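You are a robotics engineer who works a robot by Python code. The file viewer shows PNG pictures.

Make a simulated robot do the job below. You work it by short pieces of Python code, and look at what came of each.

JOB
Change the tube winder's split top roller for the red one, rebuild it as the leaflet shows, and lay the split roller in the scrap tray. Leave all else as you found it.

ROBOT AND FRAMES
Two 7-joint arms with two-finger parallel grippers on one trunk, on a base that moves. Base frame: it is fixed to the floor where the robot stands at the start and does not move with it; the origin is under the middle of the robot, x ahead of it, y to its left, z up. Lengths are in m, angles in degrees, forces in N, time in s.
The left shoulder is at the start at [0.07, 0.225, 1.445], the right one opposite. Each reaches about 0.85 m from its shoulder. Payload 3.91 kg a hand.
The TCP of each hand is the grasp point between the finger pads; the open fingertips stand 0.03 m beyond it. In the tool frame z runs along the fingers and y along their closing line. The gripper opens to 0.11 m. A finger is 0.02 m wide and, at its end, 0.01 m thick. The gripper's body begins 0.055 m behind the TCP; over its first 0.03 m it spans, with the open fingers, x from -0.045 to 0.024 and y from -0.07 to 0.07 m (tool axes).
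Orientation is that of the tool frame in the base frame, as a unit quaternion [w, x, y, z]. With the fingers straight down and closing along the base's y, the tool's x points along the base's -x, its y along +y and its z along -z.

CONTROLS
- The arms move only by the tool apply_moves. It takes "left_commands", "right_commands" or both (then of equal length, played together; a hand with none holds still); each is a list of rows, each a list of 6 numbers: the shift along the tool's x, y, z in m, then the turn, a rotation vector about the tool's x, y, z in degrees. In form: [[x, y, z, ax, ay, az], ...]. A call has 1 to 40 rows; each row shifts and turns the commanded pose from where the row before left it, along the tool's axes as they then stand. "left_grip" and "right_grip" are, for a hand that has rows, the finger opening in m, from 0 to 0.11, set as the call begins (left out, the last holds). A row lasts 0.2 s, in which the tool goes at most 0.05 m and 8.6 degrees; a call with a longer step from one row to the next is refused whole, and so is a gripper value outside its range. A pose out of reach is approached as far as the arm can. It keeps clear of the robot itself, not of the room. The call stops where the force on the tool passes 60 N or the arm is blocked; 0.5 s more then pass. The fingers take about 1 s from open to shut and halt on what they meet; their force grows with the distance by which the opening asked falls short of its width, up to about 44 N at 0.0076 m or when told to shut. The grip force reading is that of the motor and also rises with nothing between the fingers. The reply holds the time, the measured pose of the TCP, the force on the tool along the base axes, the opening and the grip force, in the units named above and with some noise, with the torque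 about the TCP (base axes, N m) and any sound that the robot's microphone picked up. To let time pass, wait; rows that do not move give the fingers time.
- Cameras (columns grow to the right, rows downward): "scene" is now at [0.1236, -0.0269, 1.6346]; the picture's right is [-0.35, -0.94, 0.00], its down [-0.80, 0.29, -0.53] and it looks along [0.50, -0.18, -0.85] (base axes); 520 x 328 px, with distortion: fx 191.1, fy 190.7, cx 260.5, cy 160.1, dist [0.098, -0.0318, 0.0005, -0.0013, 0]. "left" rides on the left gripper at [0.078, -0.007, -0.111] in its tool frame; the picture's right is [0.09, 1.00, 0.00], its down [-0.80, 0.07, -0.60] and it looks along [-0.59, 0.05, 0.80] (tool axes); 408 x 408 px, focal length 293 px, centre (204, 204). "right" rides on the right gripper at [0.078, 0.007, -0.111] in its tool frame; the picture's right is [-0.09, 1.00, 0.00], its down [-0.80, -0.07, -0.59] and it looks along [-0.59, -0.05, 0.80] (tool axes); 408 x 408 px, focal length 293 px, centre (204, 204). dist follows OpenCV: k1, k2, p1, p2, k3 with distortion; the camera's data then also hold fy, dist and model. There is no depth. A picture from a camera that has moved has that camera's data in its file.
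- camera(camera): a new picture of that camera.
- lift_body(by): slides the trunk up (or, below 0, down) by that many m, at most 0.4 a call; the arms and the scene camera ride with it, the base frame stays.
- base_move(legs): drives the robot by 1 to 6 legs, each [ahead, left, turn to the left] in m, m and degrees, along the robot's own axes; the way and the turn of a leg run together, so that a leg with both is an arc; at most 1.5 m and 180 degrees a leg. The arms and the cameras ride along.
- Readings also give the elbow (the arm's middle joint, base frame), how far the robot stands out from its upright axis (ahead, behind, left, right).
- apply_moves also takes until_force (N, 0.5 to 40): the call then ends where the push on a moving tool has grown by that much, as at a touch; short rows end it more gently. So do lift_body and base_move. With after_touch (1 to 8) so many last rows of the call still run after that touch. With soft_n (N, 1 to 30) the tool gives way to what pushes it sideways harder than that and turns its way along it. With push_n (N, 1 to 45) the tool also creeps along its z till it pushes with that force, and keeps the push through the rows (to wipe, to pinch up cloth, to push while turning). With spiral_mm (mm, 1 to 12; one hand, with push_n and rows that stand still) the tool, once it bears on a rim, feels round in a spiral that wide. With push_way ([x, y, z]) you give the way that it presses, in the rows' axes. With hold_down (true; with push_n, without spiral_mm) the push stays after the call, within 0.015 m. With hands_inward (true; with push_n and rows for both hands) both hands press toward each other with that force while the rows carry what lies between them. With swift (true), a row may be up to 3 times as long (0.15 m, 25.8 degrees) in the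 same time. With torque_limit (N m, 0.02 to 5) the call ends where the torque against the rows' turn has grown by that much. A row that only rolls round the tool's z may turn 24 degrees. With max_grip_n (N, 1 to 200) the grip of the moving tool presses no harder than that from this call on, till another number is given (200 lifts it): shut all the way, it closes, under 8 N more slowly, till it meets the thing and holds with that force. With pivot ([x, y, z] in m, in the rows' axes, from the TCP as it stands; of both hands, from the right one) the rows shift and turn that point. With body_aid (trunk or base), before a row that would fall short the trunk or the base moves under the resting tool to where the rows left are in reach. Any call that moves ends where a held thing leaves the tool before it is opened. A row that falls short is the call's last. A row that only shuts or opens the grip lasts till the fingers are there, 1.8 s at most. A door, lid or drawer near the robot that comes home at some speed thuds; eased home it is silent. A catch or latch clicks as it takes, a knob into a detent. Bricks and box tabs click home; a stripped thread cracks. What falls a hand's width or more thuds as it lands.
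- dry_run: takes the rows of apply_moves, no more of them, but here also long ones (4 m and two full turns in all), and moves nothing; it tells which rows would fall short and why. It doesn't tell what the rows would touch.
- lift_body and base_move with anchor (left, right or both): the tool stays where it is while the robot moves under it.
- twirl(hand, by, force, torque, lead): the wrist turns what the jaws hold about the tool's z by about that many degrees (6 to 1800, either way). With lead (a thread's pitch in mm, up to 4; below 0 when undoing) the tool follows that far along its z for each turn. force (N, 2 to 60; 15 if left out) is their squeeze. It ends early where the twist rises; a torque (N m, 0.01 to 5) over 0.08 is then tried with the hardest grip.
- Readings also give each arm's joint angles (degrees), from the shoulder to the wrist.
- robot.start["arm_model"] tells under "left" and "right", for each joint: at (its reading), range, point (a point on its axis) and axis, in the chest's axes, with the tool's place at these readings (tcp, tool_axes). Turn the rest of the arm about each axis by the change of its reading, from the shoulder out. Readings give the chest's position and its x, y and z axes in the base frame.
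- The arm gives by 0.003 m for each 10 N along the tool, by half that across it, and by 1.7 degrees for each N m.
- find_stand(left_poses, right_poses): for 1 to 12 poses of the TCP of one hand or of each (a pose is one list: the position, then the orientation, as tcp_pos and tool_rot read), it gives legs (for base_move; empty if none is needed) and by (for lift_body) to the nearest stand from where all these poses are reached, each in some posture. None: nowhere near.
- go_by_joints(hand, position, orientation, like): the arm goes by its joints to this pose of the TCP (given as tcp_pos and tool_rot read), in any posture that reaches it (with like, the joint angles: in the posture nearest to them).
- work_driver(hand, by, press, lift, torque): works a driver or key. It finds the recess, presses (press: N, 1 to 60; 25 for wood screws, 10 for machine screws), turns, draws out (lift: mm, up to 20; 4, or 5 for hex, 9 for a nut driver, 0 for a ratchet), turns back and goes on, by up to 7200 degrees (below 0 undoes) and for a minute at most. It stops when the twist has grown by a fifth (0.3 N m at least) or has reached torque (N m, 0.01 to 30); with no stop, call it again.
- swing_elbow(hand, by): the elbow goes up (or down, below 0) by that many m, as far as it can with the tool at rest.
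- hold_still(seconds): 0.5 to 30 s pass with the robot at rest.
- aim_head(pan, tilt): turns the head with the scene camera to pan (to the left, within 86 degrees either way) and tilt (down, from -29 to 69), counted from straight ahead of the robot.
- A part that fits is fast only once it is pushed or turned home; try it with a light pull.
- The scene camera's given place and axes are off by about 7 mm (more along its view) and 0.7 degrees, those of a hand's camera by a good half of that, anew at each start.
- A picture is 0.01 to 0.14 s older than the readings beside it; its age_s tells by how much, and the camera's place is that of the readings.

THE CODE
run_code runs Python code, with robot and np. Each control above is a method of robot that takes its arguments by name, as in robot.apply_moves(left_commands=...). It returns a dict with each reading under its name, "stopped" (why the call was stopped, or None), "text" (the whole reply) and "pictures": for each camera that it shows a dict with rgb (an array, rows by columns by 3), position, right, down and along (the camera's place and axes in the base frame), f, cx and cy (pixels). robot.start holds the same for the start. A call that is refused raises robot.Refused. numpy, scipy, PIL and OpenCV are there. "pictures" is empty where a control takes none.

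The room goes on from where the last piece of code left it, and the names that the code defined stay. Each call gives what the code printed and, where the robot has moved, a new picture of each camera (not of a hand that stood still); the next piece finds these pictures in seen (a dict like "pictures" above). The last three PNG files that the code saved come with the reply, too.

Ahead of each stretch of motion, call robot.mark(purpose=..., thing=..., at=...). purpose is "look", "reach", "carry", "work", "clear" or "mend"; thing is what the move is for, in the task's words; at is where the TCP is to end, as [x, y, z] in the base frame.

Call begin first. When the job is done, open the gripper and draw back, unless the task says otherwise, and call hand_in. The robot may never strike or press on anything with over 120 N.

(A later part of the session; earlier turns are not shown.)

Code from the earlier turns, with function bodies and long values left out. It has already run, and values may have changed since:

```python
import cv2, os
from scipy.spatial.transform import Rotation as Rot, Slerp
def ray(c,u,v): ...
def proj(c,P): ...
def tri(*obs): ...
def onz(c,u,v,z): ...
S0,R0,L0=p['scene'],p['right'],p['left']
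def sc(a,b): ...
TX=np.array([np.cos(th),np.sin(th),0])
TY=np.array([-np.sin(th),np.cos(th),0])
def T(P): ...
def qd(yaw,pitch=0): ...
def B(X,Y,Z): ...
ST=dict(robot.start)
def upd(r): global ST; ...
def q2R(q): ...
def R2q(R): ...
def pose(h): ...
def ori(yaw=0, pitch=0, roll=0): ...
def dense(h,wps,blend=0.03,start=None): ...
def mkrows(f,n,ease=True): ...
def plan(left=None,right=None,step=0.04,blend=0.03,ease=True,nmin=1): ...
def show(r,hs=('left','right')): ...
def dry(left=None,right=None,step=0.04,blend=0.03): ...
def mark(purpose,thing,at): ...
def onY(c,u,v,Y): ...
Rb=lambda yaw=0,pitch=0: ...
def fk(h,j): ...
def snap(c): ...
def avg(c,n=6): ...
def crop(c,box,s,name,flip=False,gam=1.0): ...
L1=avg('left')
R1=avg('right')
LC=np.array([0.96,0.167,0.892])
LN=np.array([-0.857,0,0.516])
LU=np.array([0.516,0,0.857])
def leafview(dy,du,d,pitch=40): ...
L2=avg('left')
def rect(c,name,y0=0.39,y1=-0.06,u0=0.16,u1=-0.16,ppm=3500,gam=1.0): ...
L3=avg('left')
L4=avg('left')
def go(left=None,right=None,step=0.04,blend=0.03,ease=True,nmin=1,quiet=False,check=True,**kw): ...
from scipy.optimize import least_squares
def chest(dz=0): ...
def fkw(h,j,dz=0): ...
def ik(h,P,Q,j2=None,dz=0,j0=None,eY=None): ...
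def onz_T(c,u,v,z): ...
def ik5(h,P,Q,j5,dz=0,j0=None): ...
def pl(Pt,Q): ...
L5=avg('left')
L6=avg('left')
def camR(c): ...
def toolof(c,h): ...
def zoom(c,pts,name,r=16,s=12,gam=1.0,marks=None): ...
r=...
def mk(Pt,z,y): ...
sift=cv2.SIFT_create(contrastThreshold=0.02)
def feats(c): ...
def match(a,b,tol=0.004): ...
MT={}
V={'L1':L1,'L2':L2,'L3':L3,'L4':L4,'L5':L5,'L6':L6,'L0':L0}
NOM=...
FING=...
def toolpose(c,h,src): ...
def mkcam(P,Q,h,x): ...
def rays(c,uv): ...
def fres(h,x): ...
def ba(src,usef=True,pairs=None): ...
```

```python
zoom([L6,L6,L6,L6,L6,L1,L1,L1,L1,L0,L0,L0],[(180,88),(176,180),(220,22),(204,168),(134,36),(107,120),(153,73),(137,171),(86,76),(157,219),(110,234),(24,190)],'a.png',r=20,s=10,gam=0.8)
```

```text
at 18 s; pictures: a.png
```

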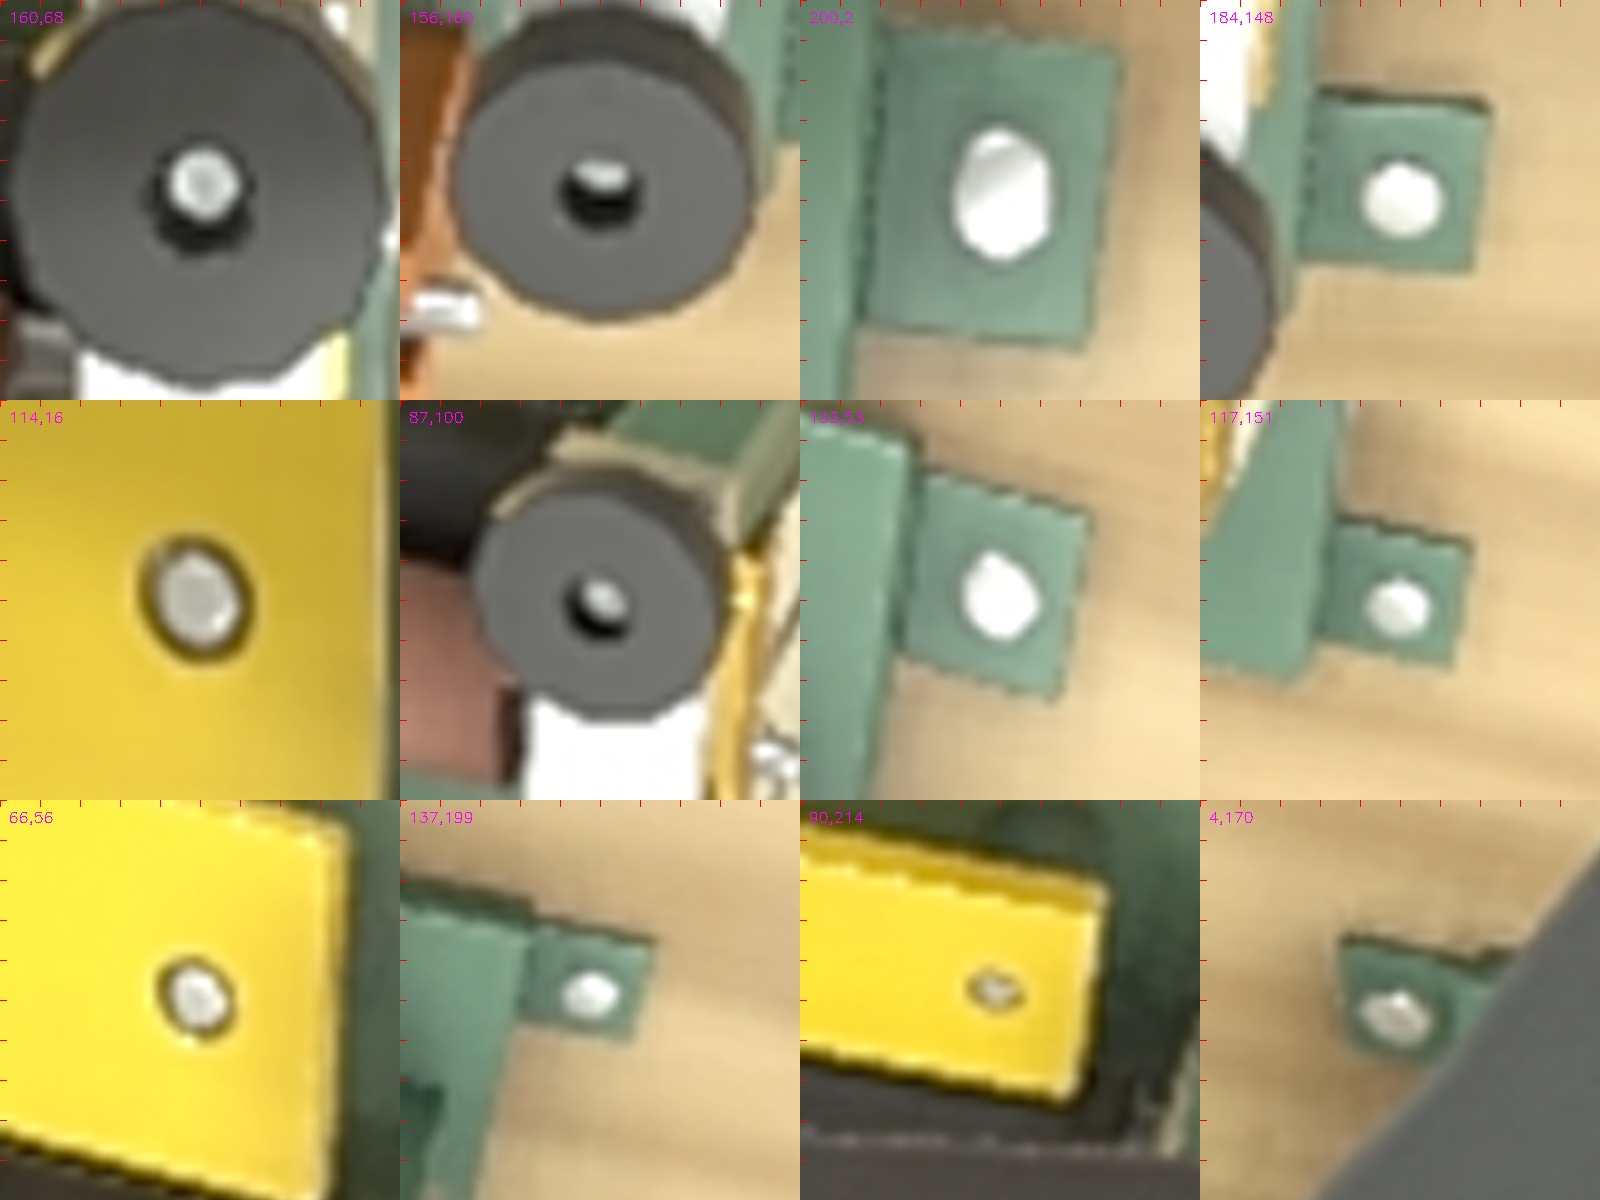

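```python
OB={'LF':{'L6':(179.9,88.0),'L1':(106.9,120.5)},'LB':{'L6':(176.1,179.3)},
'bFL':{'L6':(220.3,21.4),'L1':(153.1,72.6),'L0':(156.1,218.5)},'bBL':{'L6':(204.2,168.0),'L1':(136.9,171.8)},
'yL':{'L6':(133.6,36.0),'L1':(85.7,75.8),'L0':(109.5,233.0)}}
def fingerfit(h):
    f=lambda x: np.r_[fres(h,x)*2,x[:3]/0.004,x[3:6]/0.007,(x[6]-0.01)/0.001,(x[7]-0.03)/0.001]
    s=least_squares(f,np.r_[np.zeros(6),0.01,0.03],x_scale=0.01);print(h,s.x[:3]*1000,np.degrees(s.x[3:6]),s.x[6:],fres(h,s.x).round(1));return s.x
XC={h:fingerfit(h) for h in ('left','right')}
for src in ('tcp','cam'):
    cs={k:mkcam(*toolpose(v,'left',src),'left',XC['left']) for k,v in V.items()}
    for n,o in OB.items():
        if len(o)>1:
            P,e=tri(*[(cs[k],*uv) for k,uv in o.items()]);print(src,n,T(P),e)
    for z in (0.875,0.88,0.885): print(z,onz_T(cs['L6'],*OB['LF']['L6'],z),onz_T(cs['L6'],*OB['LB']['L6'],z),np.linalg.norm(onz_T(cs['L6'],161,87,z)-onz_T(cs['L6'],198.7,88.5,z)))
```

```text
left [-0.2662 -0.6247  2.4214] [ 0.0362 -0.0474  0.3021] [0.0095 0.0298] [-0.1  0.   0.1 -0.1  0.1 -0.  -0.1  0.1]
right [-8.7472  2.2027  8.0581] [-0.1856  0.0601  0.2131] [0.0093 0.0295] [ 0.5 -0.  -0.3  0.  -0.1 -0.1  0.   0.2]
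tcp LF [0.6505 0.096  0.8765] [0.0001, 0.0001]
tcp bFL [0.6207 0.1237 0.7603] [0.0009, 0.001, 0.0004]
tcp bBL [0.7702 0.1234 0.7691] [0.0, 0.0]
tcp yL [0.6335 0.0529 0.8056] [0.0006, 0.0008, 0.0003]
0.875 [0.651  0.0961 0.875 ] [0.7226 0.0961 0.875 ] 0.025017737206316646
0.88 [0.6496 0.0963 0.88  ] [0.7194 0.0964 0.88  ] 0.024398071626430033
0.885 [0.6482 0.0966 0.885 ] [0.7162 0.0966 0.885 ] 0.023778406046543462
cam LF [0.6536 0.0945 0.8677] [0.0007, 0.0007]
cam bFL [0.6206 0.1238 0.7593] [0.0004, 0.0006, 0.0004]
cam bBL [0.7764 0.1228 0.7591] [0.0006, 0.0006]
cam yL [0.6333 0.0526 0.8051] [0.0006, 0.0008, 0.001]
0.875 [0.6521 0.0953 0.875 ] [0.7239 0.0952 0.875 ] 0.02515519257740906
0.88 [0.6507 0.0956 0.88  ] [0.7208 0.0955 0.88  ] 0.024535855314499266
0.885 [0.6494 0.0959 0.885 ] [0.7177 0.0957 0.885 ] 0.023916518051589467
at 18 s; pictures: none, as the robot has not moved
```

```python
def pic(h,name=None,n=4):
    c=avg(h,n);c['tool']=pose(h);c['h']=h;c['w']=ST[h+'_grip_width']
    if name: V[name]=c
    return c
def cam(c,src='tcp'):
    h=c.get('h','left');o=mkcam(*toolpose(c,h,src),h,XC[h]);o['rgb']=c['rgb'];return o
P=B(0.652,0.0955,0.922)
mark('reach','left front thumb nut',P)
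go(left=[(P,ori())],left_grip=0.046,step=0.025)
L7=pic('left','L7')
crop(L7,(60,40,340,250),5,'a.png',flip=True)
print(proj(cam(L7),np.array([B(0.652,0.0955,0.873),B(0.7235,0.0955,0.873)])))
```

```text
t 19.0 stopped=None
 left T=[0.6503 0.0952 0.9221] z=[-0.002 -0.002 -1.   ] y=[-0.001  1.    -0.002] F=[ 0.2 -0.1  0.2] M=[ 0.02  0.04 -0.01] w=0.0461 gf=0.1 elb=[0.349 0.263 1.155] j=[ 11  -3 -32  75 -41 -86  63]
 left joints allow a turn about the tool's z of: [340.0, -140.0]
[[204.8506 154.5766]
 [196.5427 241.4672]]
at 19 s; pictures: scene, left, a.png
```

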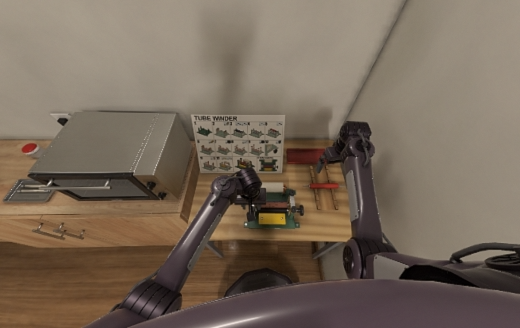

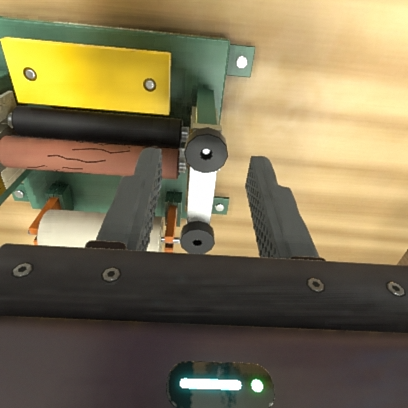

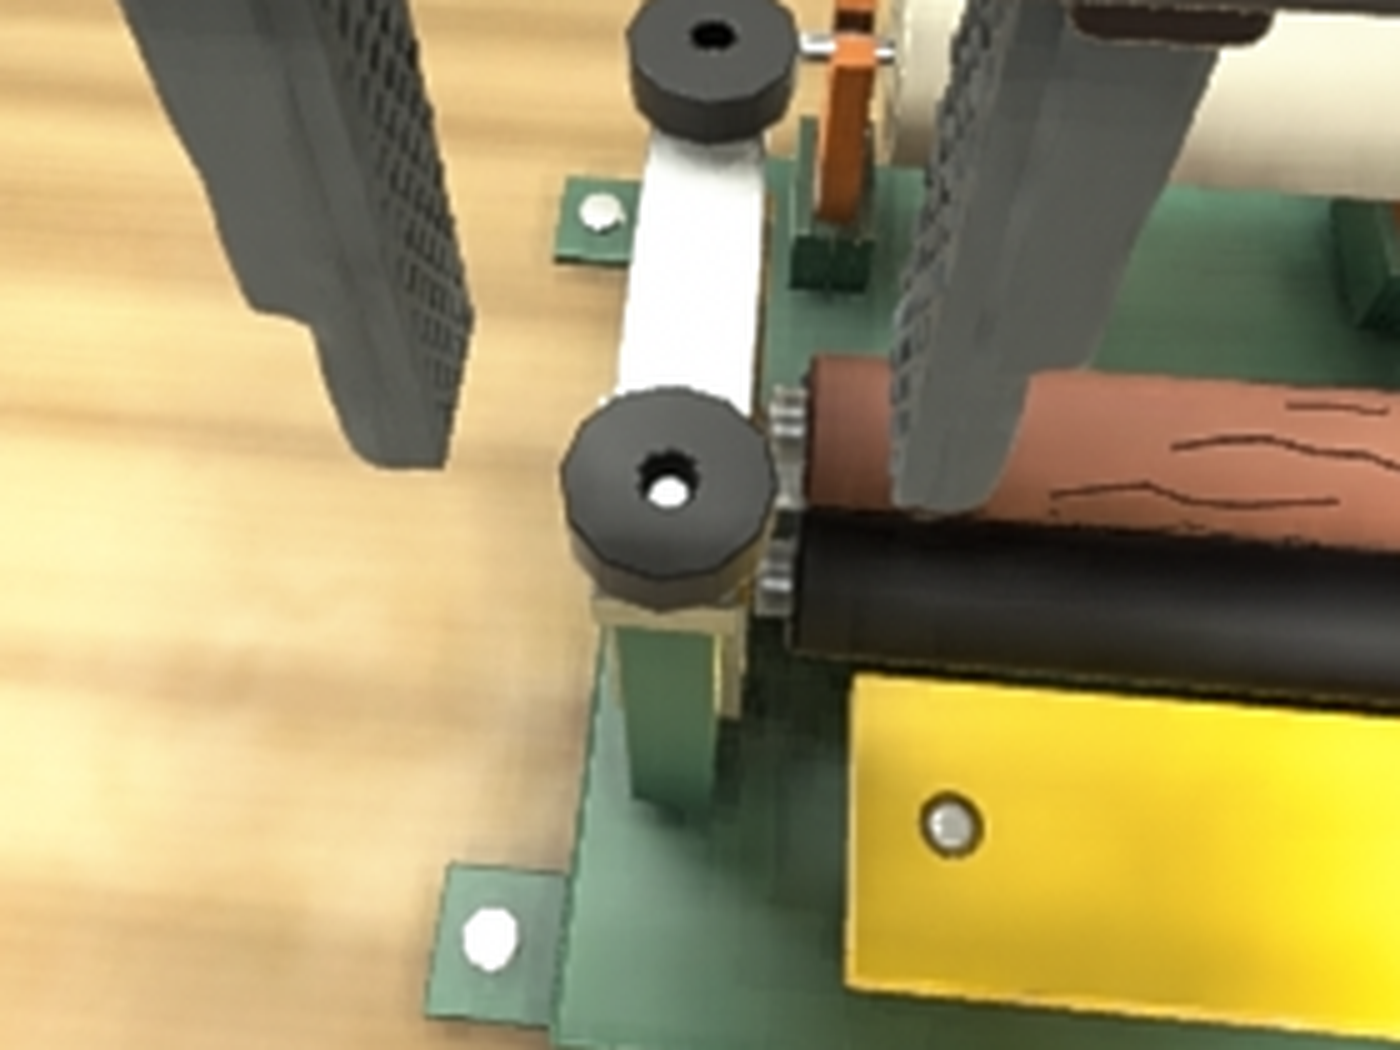

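```python
def unflip(box,s,a,b): return box[2]-a/s-0.5,box[3]-b/s-0.5
bx=(60,40,340,250)
OB['LF']['L7']=unflip(bx,5,668,479);OB['LB']['L7']=unflip(bx,5,712,36);OB['bFL']['L7']=unflip(bx,5,491,938);OB['bBL']['L7']=unflip(bx,5,601,212);OB['yL']['L7']=unflip(bx,5,951,825)
for src in ('tcp','cam'):
    cs={k:cam(v,src) for k,v in V.items()}
    for n,o in OB.items():
        P,e=tri(*[(cs[k],*uv) for k,uv in o.items() if k in('L6','L7')]);P2,e2=tri(*[(cs[k],*uv) for k,uv in o.items()]);print(src,n,T(P),e,T(P2),e2)
c=cam(L7)
def circ(P,r,n=24): return np.array([P+r*(np.cos(a)*TX+np.sin(a)*TY) for a in np.linspace(0,2*np.pi,n,endpoint=False)])
z=0.872
A=onz(c,*OB['LF']['L7'],z);Bk=onz(c,*OB['LB']['L7'],z);print(T(A),T(Bk))
mk_=np.vstack([proj(c,circ(A,0.0125)),proj(c,circ(A-[0,0,0.011],0.0125)),proj(c,circ(Bk,0.0125)),proj(c,circ(Bk-[0,0,0.011],0.0125))])
zoom(L7,[(206,148),(198,232)],'a.png',r=30,s=12,gam=0.7,marks=mk_)
```

```text
tcp LF [0.6516 0.096  0.8726] [0.0001, 0.0001] [0.6508 0.0959 0.875 ] [0.0002, 0.0003, 0.0004]
tcp LB [0.723  0.096  0.8743] [0.0001, 0.0001] [0.723  0.096  0.8743] [0.0001, 0.0001]
tcp bFL [0.6204 0.1246 0.7565] [0.0001, 0.0001] [0.6202 0.1238 0.7609] [0.0005, 0.0013, 0.0005, 0.0008]
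tcp bBL [0.7783 0.1241 0.755 ] [0.0001, 0.0001] [0.7743 0.1233 0.7617] [0.0006, 0.0008, 0.0007]
tcp yL [0.6336 0.0524 0.8015] [0.0, 0.0] [0.6331 0.053  0.806 ] [0.0003, 0.0011, 0.0002, 0.0007]
cam LF [0.651  0.0964 0.8774] [0.001, 0.001] [0.6506 0.0962 0.8765] [0.0013, 0.0013, 0.0011]
cam LB [0.7222 0.0963 0.877 ] [0.0011, 0.0011] [0.7222 0.0963 0.877 ] [0.0011, 0.0011]
cam bFL [0.6195 0.1237 0.7724] [0.0006, 0.0006] [0.6206 0.1244 0.7598] [0.0005, 0.0011, 0.0004, 0.0017]
cam bBL [0.7736 0.1237 0.7642] [0.0011, 0.0011] [0.7716 0.1234 0.7667] [0.0013, 0.0006, 0.001]
cam yL [0.6322 0.055  0.8138] [0.001, 0.001] [0.6335 0.0531 0.8052] [0.0009, 0.0013, 0.0006, 0.0016]
[0.6519 0.0961 0.872 ] [0.7253 0.096  0.872 ]
at 19 s; pictures: a.png
```

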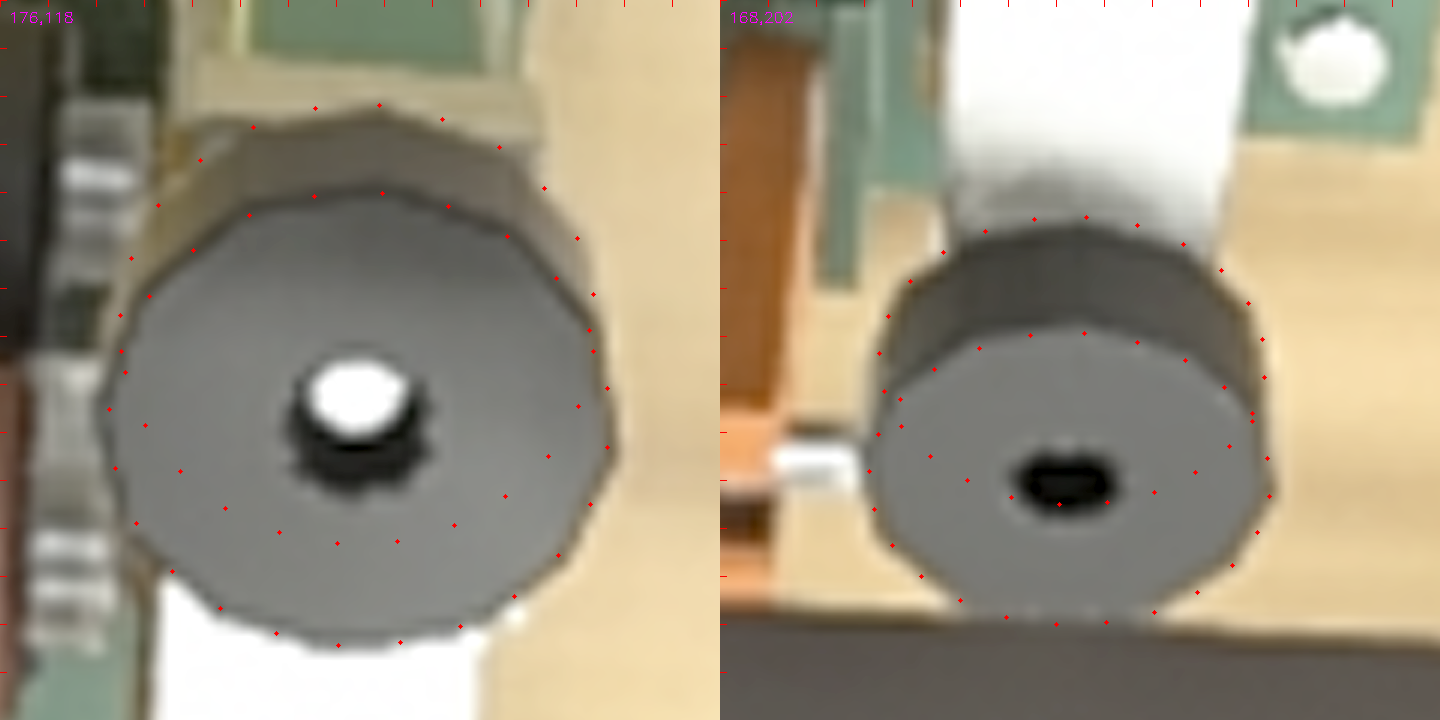

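```python
NUT={'LF':np.array([0.6516,0.096,0.873]),'LB':np.array([0.7235,0.096,0.873])}
P=B(*(NUT['LF']+[0,0,0.022]))
mark('reach','left front thumb nut',P)
go(left=[(P,ori(15))],left_grip=0.04,step=0.015)
L8=pic('left','L8');c=cam(L8)
A=B(*NUT['LF'])
zoom(L8,[proj(c,A)[0]],'a.png',r=50,s=10,gam=0.7,marks=np.vstack([proj(c,circ(A,0.0128)),proj(c,A)]))
```

```text
t 21.1 stopped=None
 left T=[0.653  0.0956 0.8949] z=[-0.     0.002 -1.   ] y=[-0.256  0.967  0.002] F=[0.4 0.1 0.7] M=[-0.    0.01  0.02] w=0.0399 gf=0.1 elb=[0.353 0.27  1.153] j=[ 12  -2 -35  71 -31 -81  70]
 left joints allow a turn about the tool's z of: [350.0, -100.0]
at 21 s; pictures: scene, left, a.png
```

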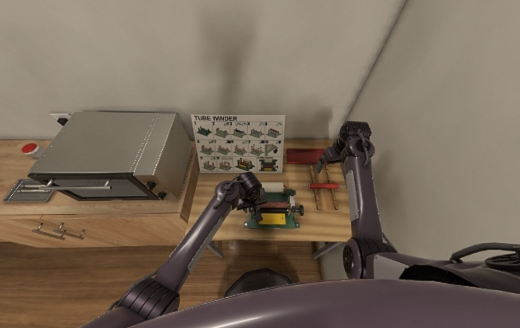

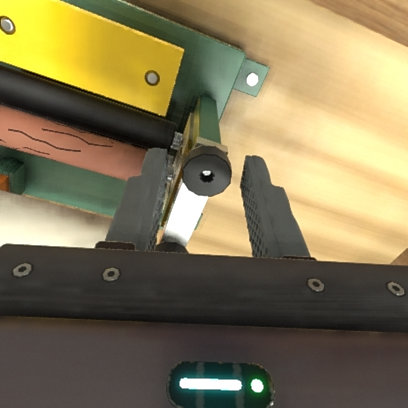

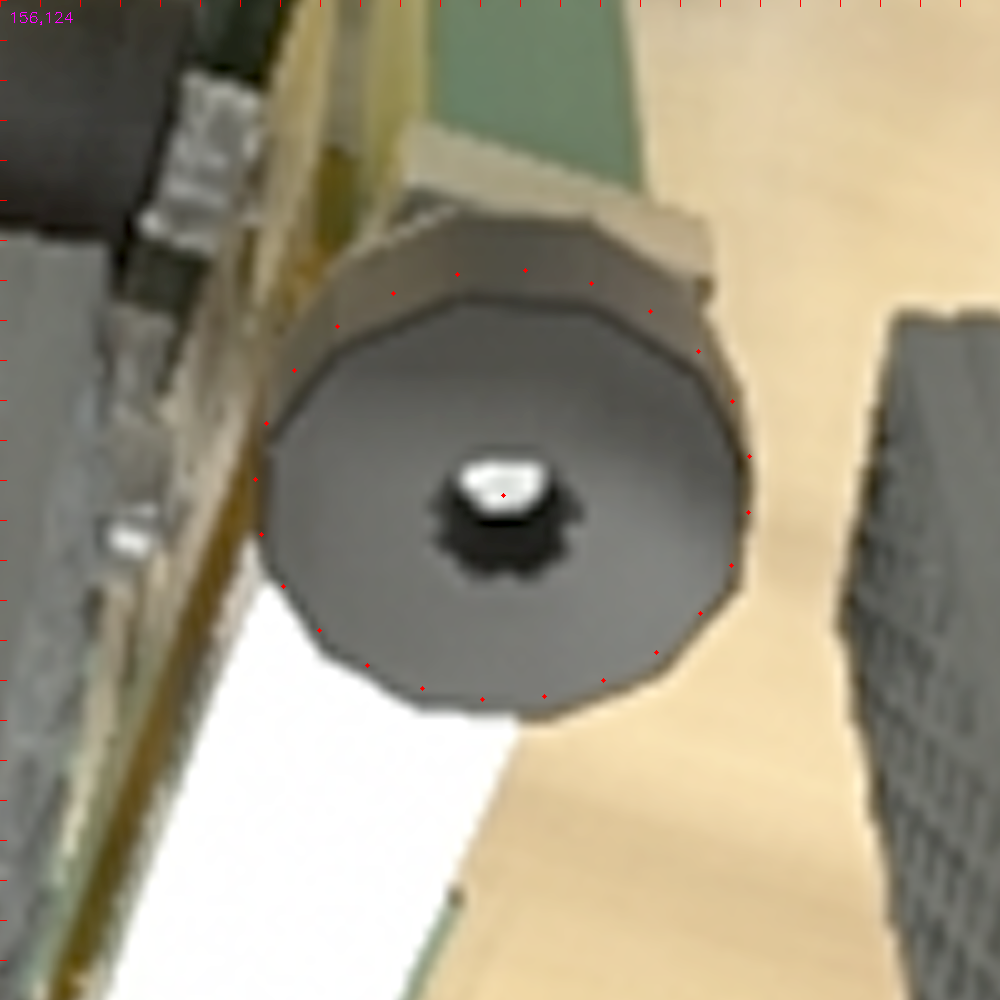

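```python
Z6=[0.,0,0,0,0,0]
def rows(h,rs,quiet=False,grip=None,**kw):
    k={h+'_commands':[[float(a) for a in r_] for r_ in rs]}
    if grip is not None: k[h+'_grip']=grip
    r=upd(robot.apply_moves(**k,**kw))
    if not quiet: show(r,[h])
    return r
def dz_(d): return [0,0,d,0,0,0]
r=rows('left',[Z6,Z6,Z6],grip=0.0);print(T(np.array(r['left_mean force'])))
mark('work','left front thumb nut',pose('left')[0]+[0,0,0.014])
r=rows('left',[dz_(-0.001)]*6+[dz_(-0.002)]*4,until_force=14)
```

```text
t 22.2 stopped=None
 left T=[0.6536 0.0959 0.8945] z=[-0.003  0.005 -1.   ] y=[-0.256  0.967  0.006] F=[-0.9  1.5  0.1] M=[-0.12  0.1   0.17] w=0.0239 gf=43.7 elb=[0.351 0.269 1.158] j=[ 12  -2 -35  71 -31 -81  70]
 left joints allow a turn about the tool's z of: [350.0, -100.0]
[-0.0999  0.9782 -0.03  ]
t 24.0 stopped=stopped in row 6 (left hand): the force on the tool changed by as much as was asked; the commanded pose now lies on the row's line, as far along as the tool got
 left T=[0.6536 0.0959 0.8946] z=[-0.003  0.003 -1.   ] y=[-0.256  0.967  0.004] F=[-2.3  2.3 -0.5] M=[ 0.05 -0.03  0.03] w=0.0239 gf=43.9 elb=[0.351 0.269 1.158] j=[ 12  -2 -35  71 -31 -81  70]
 left joints allow a turn about the tool's z of: [350.0, -100.0] | stopped in row 6 (left hand): the force on the tool changed by as much as was asked; the commanded pose now lies on the row's line, as far along as the tool got
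at 24 s; pictures: scene, left
```

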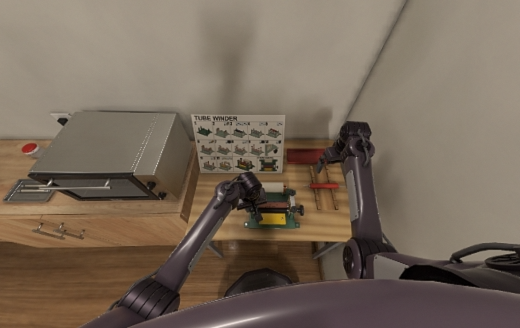

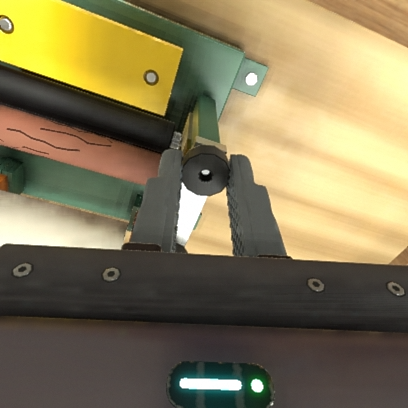

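```python
mark('work','left front thumb nut',pose('left')[0])
r=rows('left',[[0,0,0,0,0,-3]]*4+[[0,0,0,0,0,-6]]*3,torque_limit=0.5)
L9=pic('left');crop(L9,(140,120,270,230),7,'a.png',flip=True,gam=0.7)
```

```text
t 25.9 stopped=None
 left T=[0.6537 0.0985 0.8945] z=[-0.001  0.006 -1.   ] y=[-0.701  0.714  0.005] F=[-4.1  4.5  0.1] M=[-0.06 -0.03 -0.06] w=0.0230 gf=44.3 elb=[0.336 0.261 1.152] j=[  9  -4 -35  73 -16 -82  85]
 left joints allow a turn about the tool's z of: [360.0, -70.0]
at 26 s; pictures: scene, left, a.png
```

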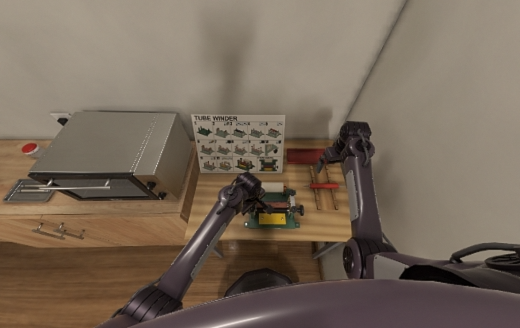

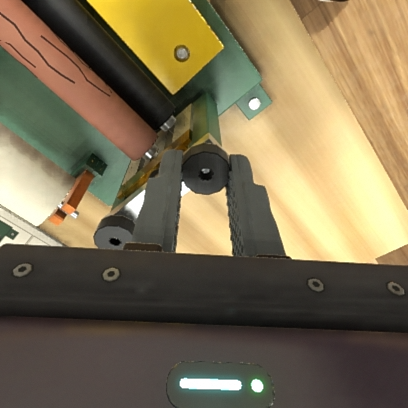

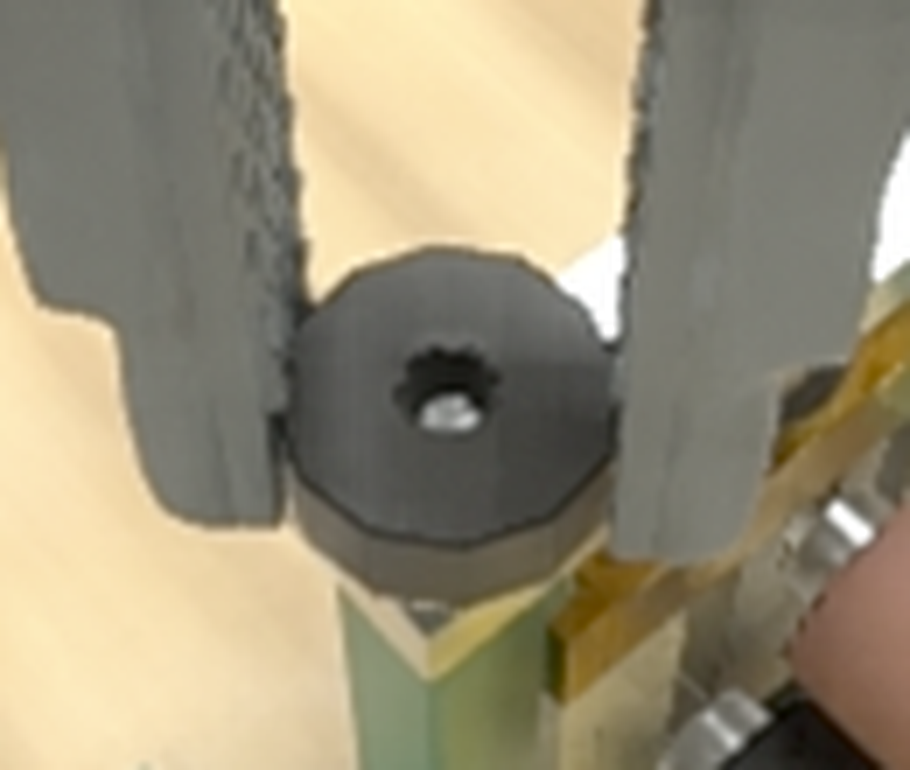

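```python
P,Q=pose('left')
d=Q.inv().apply(B(-0.0006,0.0007,0))
mark('work','left front thumb nut',P+[0,0,0.016])
r=rows('left',[[d[0],d[1],-0.001,0,0,0]]+[dz_(-0.0015)]*10,until_force=27)
L10=pic('left');crop(L10,(140,120,270,230),7,'a.png',flip=True,gam=0.7)
```

```text
t 28.2 stopped=stopped in row 9 (left hand): the force on the tool changed by as much as was asked; the commanded pose now lies on the row's line, as far along as the tool got
 left T=[0.6535 0.0984 0.8947] z=[ 0.001  0.007 -1.   ] y=[-0.703  0.711  0.005] F=[ 0.9  1.5 -0.7] M=[0.14 0.06 0.06] w=0.0230 gf=43.9 elb=[0.336 0.261 1.154] j=[  9  -3 -36  74 -15 -82  85]
 left joints allow a turn about the tool's z of: [360.0, -70.0] | stopped in row 9 (left hand): the force on the tool changed by as much as was asked; the commanded pose now lies on the row's line, as far along as the tool got
at 28 s; pictures: scene, a.png
```

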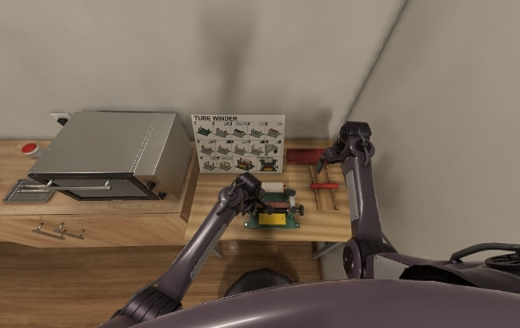

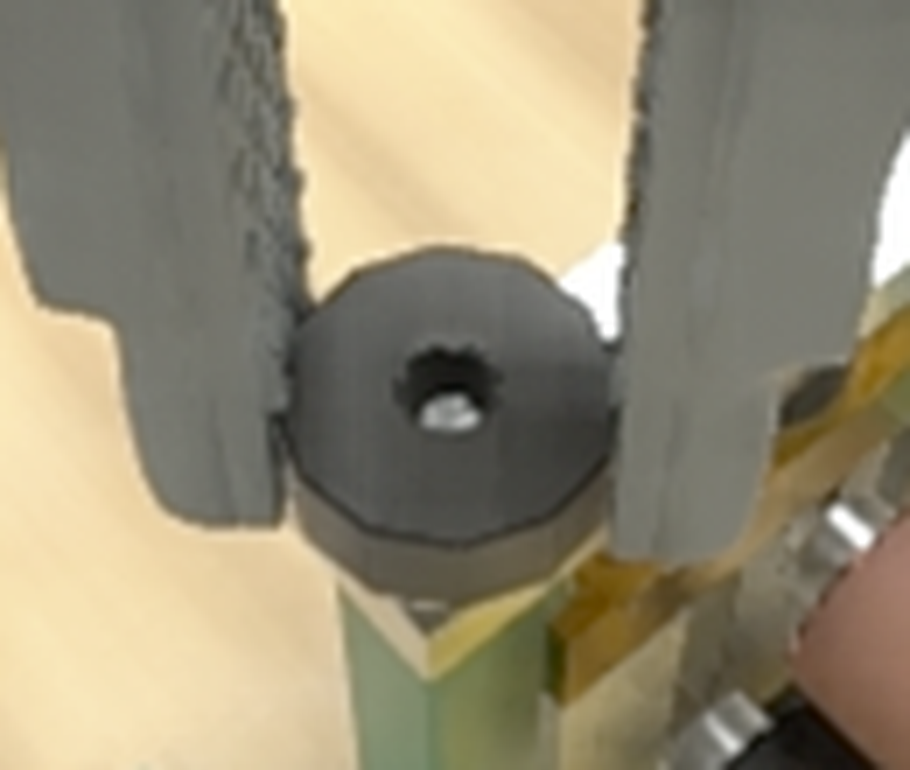

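```python
def tcam(h): return mkcam(np.zeros(3),Rot.identity(),h,XC[h])
def intool(h,u,v,z):
    o,d=ray(tcam(h),u,v);return o+d*(z-o[2])/d[2]
uv=unflip((140,120,270,230),7,448,388);print(uv,intool('left',*uv,0.0217),intool('left',206.5,175.5,0.022))
for a,b in [((287,385),(618,410))]:
    print(np.linalg.norm(intool('left',*unflip((140,120,270,230),7,*a),0.0217)-intool('left',*unflip((140,120,270,230),7,*b),0.0217)))
for k,c in (('L8',L8),('L9',L9),('L10',L10)):
    print(k,T(toolpose(c,'left','tcp')[0]),T(toolpose(c,'left','cam')[0]))
```

```text
(205.5, 174.07142857142856) [0.001  0.0003 0.0217] [0.     0.0009 0.022 ]
0.024467055680907252
L8 [0.653  0.0956 0.8949] [0.6539 0.0959 0.8946]
L9 [0.6537 0.0985 0.8945] [0.6537 0.0997 0.8951]
L10 [0.6535 0.0984 0.8947] [0.6537 0.0992 0.8957]
at 28 s; pictures: none, as the robot has not moved
```

```python
mark('work','left front thumb nut',pose('left')[0]+[0,0,0.002])
r=upd(robot.twirl(hand='left',by=-720,force=20,torque=0.6,lead=-1.0));show(r,['left'])
L11=pic('left');crop(L11,(140,120,270,230),7,'a.png',flip=True,gam=0.7)
```

```text
t 84.5 stopped=None
 left T=[0.6498 0.0939 0.8967] z=[ 0.001  0.012 -1.   ] y=[-0.718  0.696  0.008] F=[ 0.9 -1.2 -0.7] M=[ 0.02 -0.02  0.  ] w=0.0364 gf=0.0 elb=[0.354 0.273 1.154] j=[ 12  -2 -36  72 -36 -81 106]
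 fingers rolled: -720.0 | strokes: 5
at 85 s; pictures: scene, left, a.png
```

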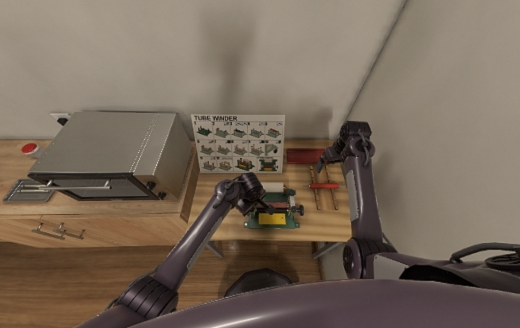

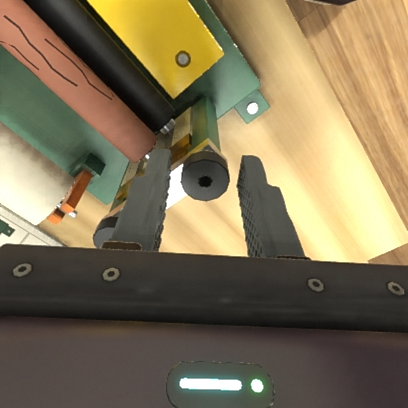

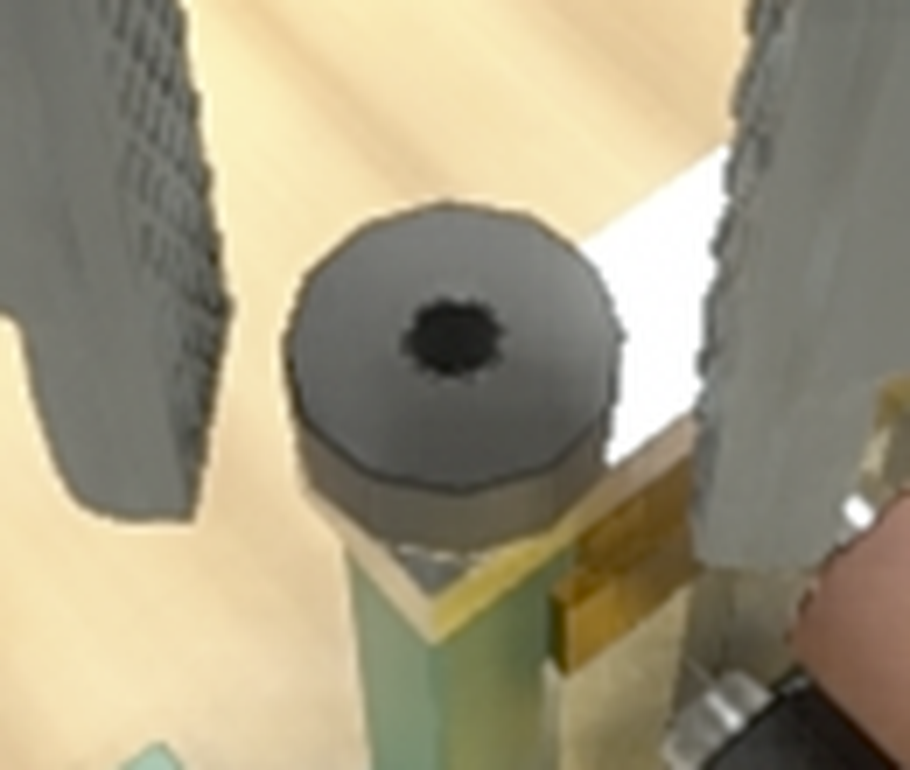

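```python
print(r['text'])
def findnut(c,guess,z=0.0217,R=0.0126,name=None):
    # fit the outline of the nut's top face: edge points along rays, in the plane z of the tool frame
    h=c['h'];tc=tcam(h);g=c['rgb'].astype(np.float32).mean(2)
    P=intool(h,*guess,z)
    from scipy.ndimage import map_coordinates
    xs=np.arange(-0.005,0.005,0.0001)
    XX,YY=np.meshgrid(P[0]+xs,P[1]+xs,indexing='ij');uv=proj(tc,np.c_[XX.ravel(),YY.ravel(),np.full(XX.size,z)])
    I=map_coordinates(g,[uv[:,1],uv[:,0]],order=1).reshape(XX.shape)
    rr=np.hypot(XX-P[0],YY-P[1]);face=np.median(I[(rr>0.0043)&(rr<0.005)])
    m=(np.abs(I-face)>0.3*face)&(rr<0.0046)
    from scipy.ndimage import binary_fill_holes,binary_closing
    m=binary_fill_holes(binary_closing(m,iterations=8))
    C=np.array([XX[m].mean(),YY[m].mean(),z])
    if name:
        a=np.linspace(0,2*np.pi,24);ring=C+R*np.c_[np.cos(a),np.sin(a),0*a]
        zoom(c,[proj(tc,C)[0]],name,r=36,s=9,gam=0.7,marks=np.vstack([proj(tc,ring),proj(tc,C)]))
    return C,np.sqrt(m.sum()*1e-8/np.pi)
print(findnut(L11,(204.5,181),name='a.png'),findnut(L10,(205.5,174)),findnut(L8,(206.5,175.5)))
```

```text
t: 84.5
left_tcp_pos: [0.656, -0.0261, 0.8967]
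left_tool_rot: [0.003, -0.304, 0.952, 0.005]
left_force: [0.7, -1.4, -0.7]
left_mean force: [-0.3, -0.12, -0.1]
left_moment: [0.02, -0.02, 0.0]
left_grip_width: 0.0364
left_grip_force: 0.0
left_joint angles: [12.5, -1.8, -36.2, 71.6, -35.6, -81.2, 106.5]
left_elbow: [0.3982, 0.2039, 1.1545]
right_tcp_pos: [0.7374, -0.3717, 0.9817]
right_tool_rot: [-0.001, 0.0, 1.0, 0.001]
right_force: [-0.6, 0.1, 0.6]
right_mean force: [0.15, -0.22, -0.19]
right_moment: [0.03, 0.02, 0.0]
right_grip_width: 0.1101
right_grip_force: 0.1
right_joint angles: [11.2, 3.7, 19.4, 84.5, -1.7, -96.2, -18.0]
right_elbow: [0.3952, -0.2544, 1.1567]
trunk travel left (down, up): [-0.94, 0.0]
robot x, y, heading: [0.2492, 0.0047, -0.1]
stands out: [0.537, 0.265, 0.287, 0.442]
chest position: [0.2515, -0.0014, 1.4453]
chest axes: [[1.0, -0.0001, -0.0034], [0.0001, 1.0, 0.0012], [0.0034, -0.0012, 1.0]]
head pan, tilt: [-9.9, 56.1]
fingers rolled: -720.0
strokes: 5
(array([-0.0032,  0.0003,  0.0217]), np.float64(0.0038069212124692033)) (array([0.0008, 0.0002, 0.0217]), np.float64(0.003947311607752364)) (array([-0.    ,  0.0009,  0.0217]), np.float64(0.003737303547444967))
at 85 s; pictures: a.png
```

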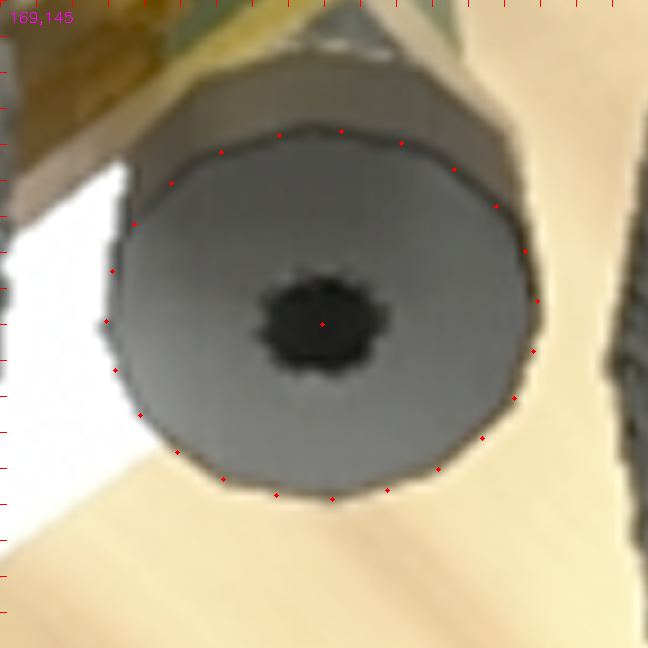

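```python
P,Q=pose('left')
mark('work','left front thumb nut',P+Q.apply([-0.0027,0.0003,-0.004]))
go(left=[(P+Q.apply([-0.0027,0.0003,0]),ori(45.7))],nmin=2)
c=pic('left');print(findnut(c,(205.5,176)))
r=upd(robot.twirl(hand='left',by=-1500,force=20,torque=0.6,lead=-1.0));show(r,['left'])
L12=pic('left');crop(L12,(140,120,270,230),7,'a.png',flip=True,gam=0.7)
```

```text
t 85.2 stopped=None
 left T=[0.6509 0.0955 0.8973] z=[-0.001  0.006 -1.   ] y=[-0.718  0.696  0.005] F=[-0.3  0.6 -0.2] M=[-0.02  0.02  0.  ] w=0.0364 gf=0.1 elb=[0.354 0.273 1.154] j=[ 12  -2 -36  71 -36 -81 106]
 left joints allow a turn about the tool's z of: [360.0, -110.0]
(array([-0.0017,  0.0003,  0.0217]), np.float64(0.0032654833007009832))
t 140.4 stopped=it has come off its thread and is still held
 left T=[0.6512 0.096  0.9045] z=[-0.012  0.008 -1.   ] y=[-0.698 -0.716  0.003] F=[ 0.1  0.8 -0.3] M=[-0.02  0.03 -0.03] w=0.0238 gf=17.0 elb=[0.328 0.246 1.15 ] j=[  6  -6 -37  76   8 -85 154]
 fingers rolled: -811.0 | strokes: 6 | stopped: it has come off its thread and is still held
at 140 s; pictures: scene, left, a.png
```

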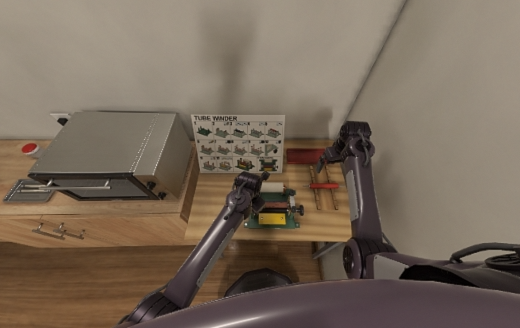

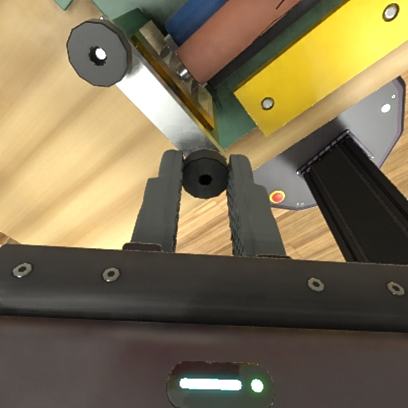

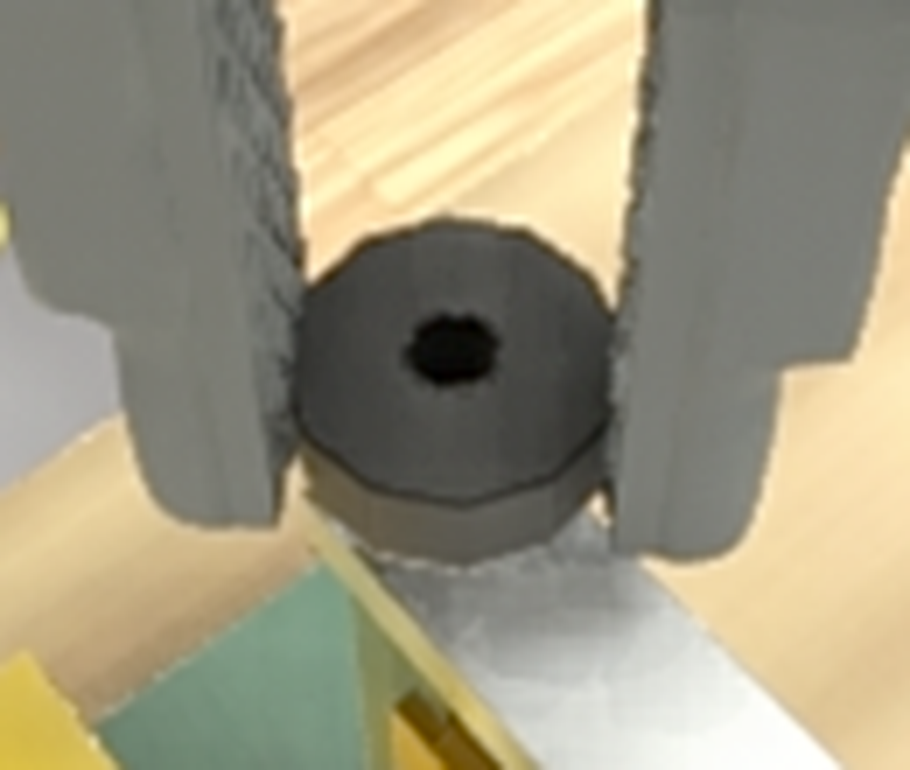

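```python
def yawof(h):
    y=T(pose(h)[1].apply([0,1,0]));return np.degrees(np.arctan2(-y[0],y[1]))
def touch(h,depth,force=3,step=0.002,quiet=False,**kw):
    n=int(np.ceil(depth/step));d=pose(h)[1].inv().apply([0,0,-step])
    return rows(h,[list(d)+[0,0,0]]*n,until_force=force,quiet=quiet,**kw)
print(findnut(L12,(205.5,179.5)))
P,Q=pose('left');y0=yawof('left')
SP={'LF':np.array([0.605,0.205]),'LB':np.array([0.665,0.205])}
mark('carry','left front thumb nut',B(*SP['LF'],0.783))
go(left=[(P+[0,0,0.018],ori(y0-3)),(B(0.615,0.19,0.915),ori(65)),(B(*SP['LF'],0.84),ori(22)),(B(*SP['LF'],0.797),ori(15))],step=0.042)
r=touch('left',0.024)
```

```text
(array([-0.0022,  0.0003,  0.0217]), np.float64(0.003567356058711823))
t 145.3 stopped=None
 left T=[0.6052 0.2033 0.7967] z=[ 0.005 -0.005 -1.   ] y=[-0.266  0.964 -0.006] F=[0.2 0.  0.4] M=[ 0.    0.   -0.01] w=0.0228 gf=42.4 elb=[0.324 0.344 1.156] j=[ 10  12 -39  66 -34 -60  73]
 left joints allow a turn about the tool's z of: [340.0, -130.0]
t 146.7 stopped=stopped in row 4 (left hand): the force on the tool changed by as much as was asked; the commanded pose now lies on the row's line, as far along as the tool got
 left T=[0.6046 0.2043 0.7927] z=[ 0.005 -0.005 -1.   ] y=[-0.266  0.964 -0.006] F=[ 0.8 -0.3  0.3] M=[ 0.   -0.01  0.  ] w=0.0228 gf=41.9 elb=[0.328 0.339 1.157] j=[ 10  12 -39  64 -33 -60  72]
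 left joints allow a turn about the tool's z of: [340.0, -130.0] | stopped in row 4 (left hand): the force on the tool changed by as much as was asked; the commanded pose now lies on the row's line, as far along as the tool got
at 147 s; pictures: scene, left
```

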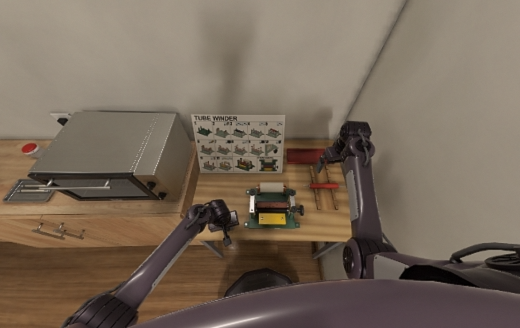

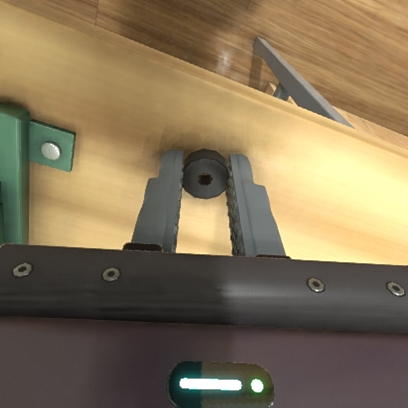

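```python
La=pic('left')
PUT={'LF':pose('left')}
mark('clear','left front thumb nut',pose('left')[0]+[0,0,0.1])
r=rows('left',[Z6],grip=0.04)
Lb=pic('left')
print(findnut(La,(205.5,179.5)),findnut(Lb,(205.5,179.5)))
zoom([La,Lb],[(205,172),(205,172)],'a.png',r=40,s=9,gam=0.7)
```

```text
t 147.4 stopped=None
 left T=[0.604  0.2034 0.7916] z=[ 0.005 -0.005 -1.   ] y=[-0.266  0.964 -0.006] F=[-0.3  0.1  0.1] M=[-0.   -0.03 -0.03] w=0.0402 gf=0.2 elb=[0.328 0.339 1.157] j=[ 10  12 -39  64 -33 -60  72]
 left joints allow a turn about the tool's z of: [340.0, -130.0]
(array([-0.0021,  0.0001,  0.0217]), np.float64(0.0036279627607928595)) (array([-0.0017, -0.0001,  0.0217]), np.float64(0.003548120065410544))
at 147 s; pictures: scene, left, a.png
```

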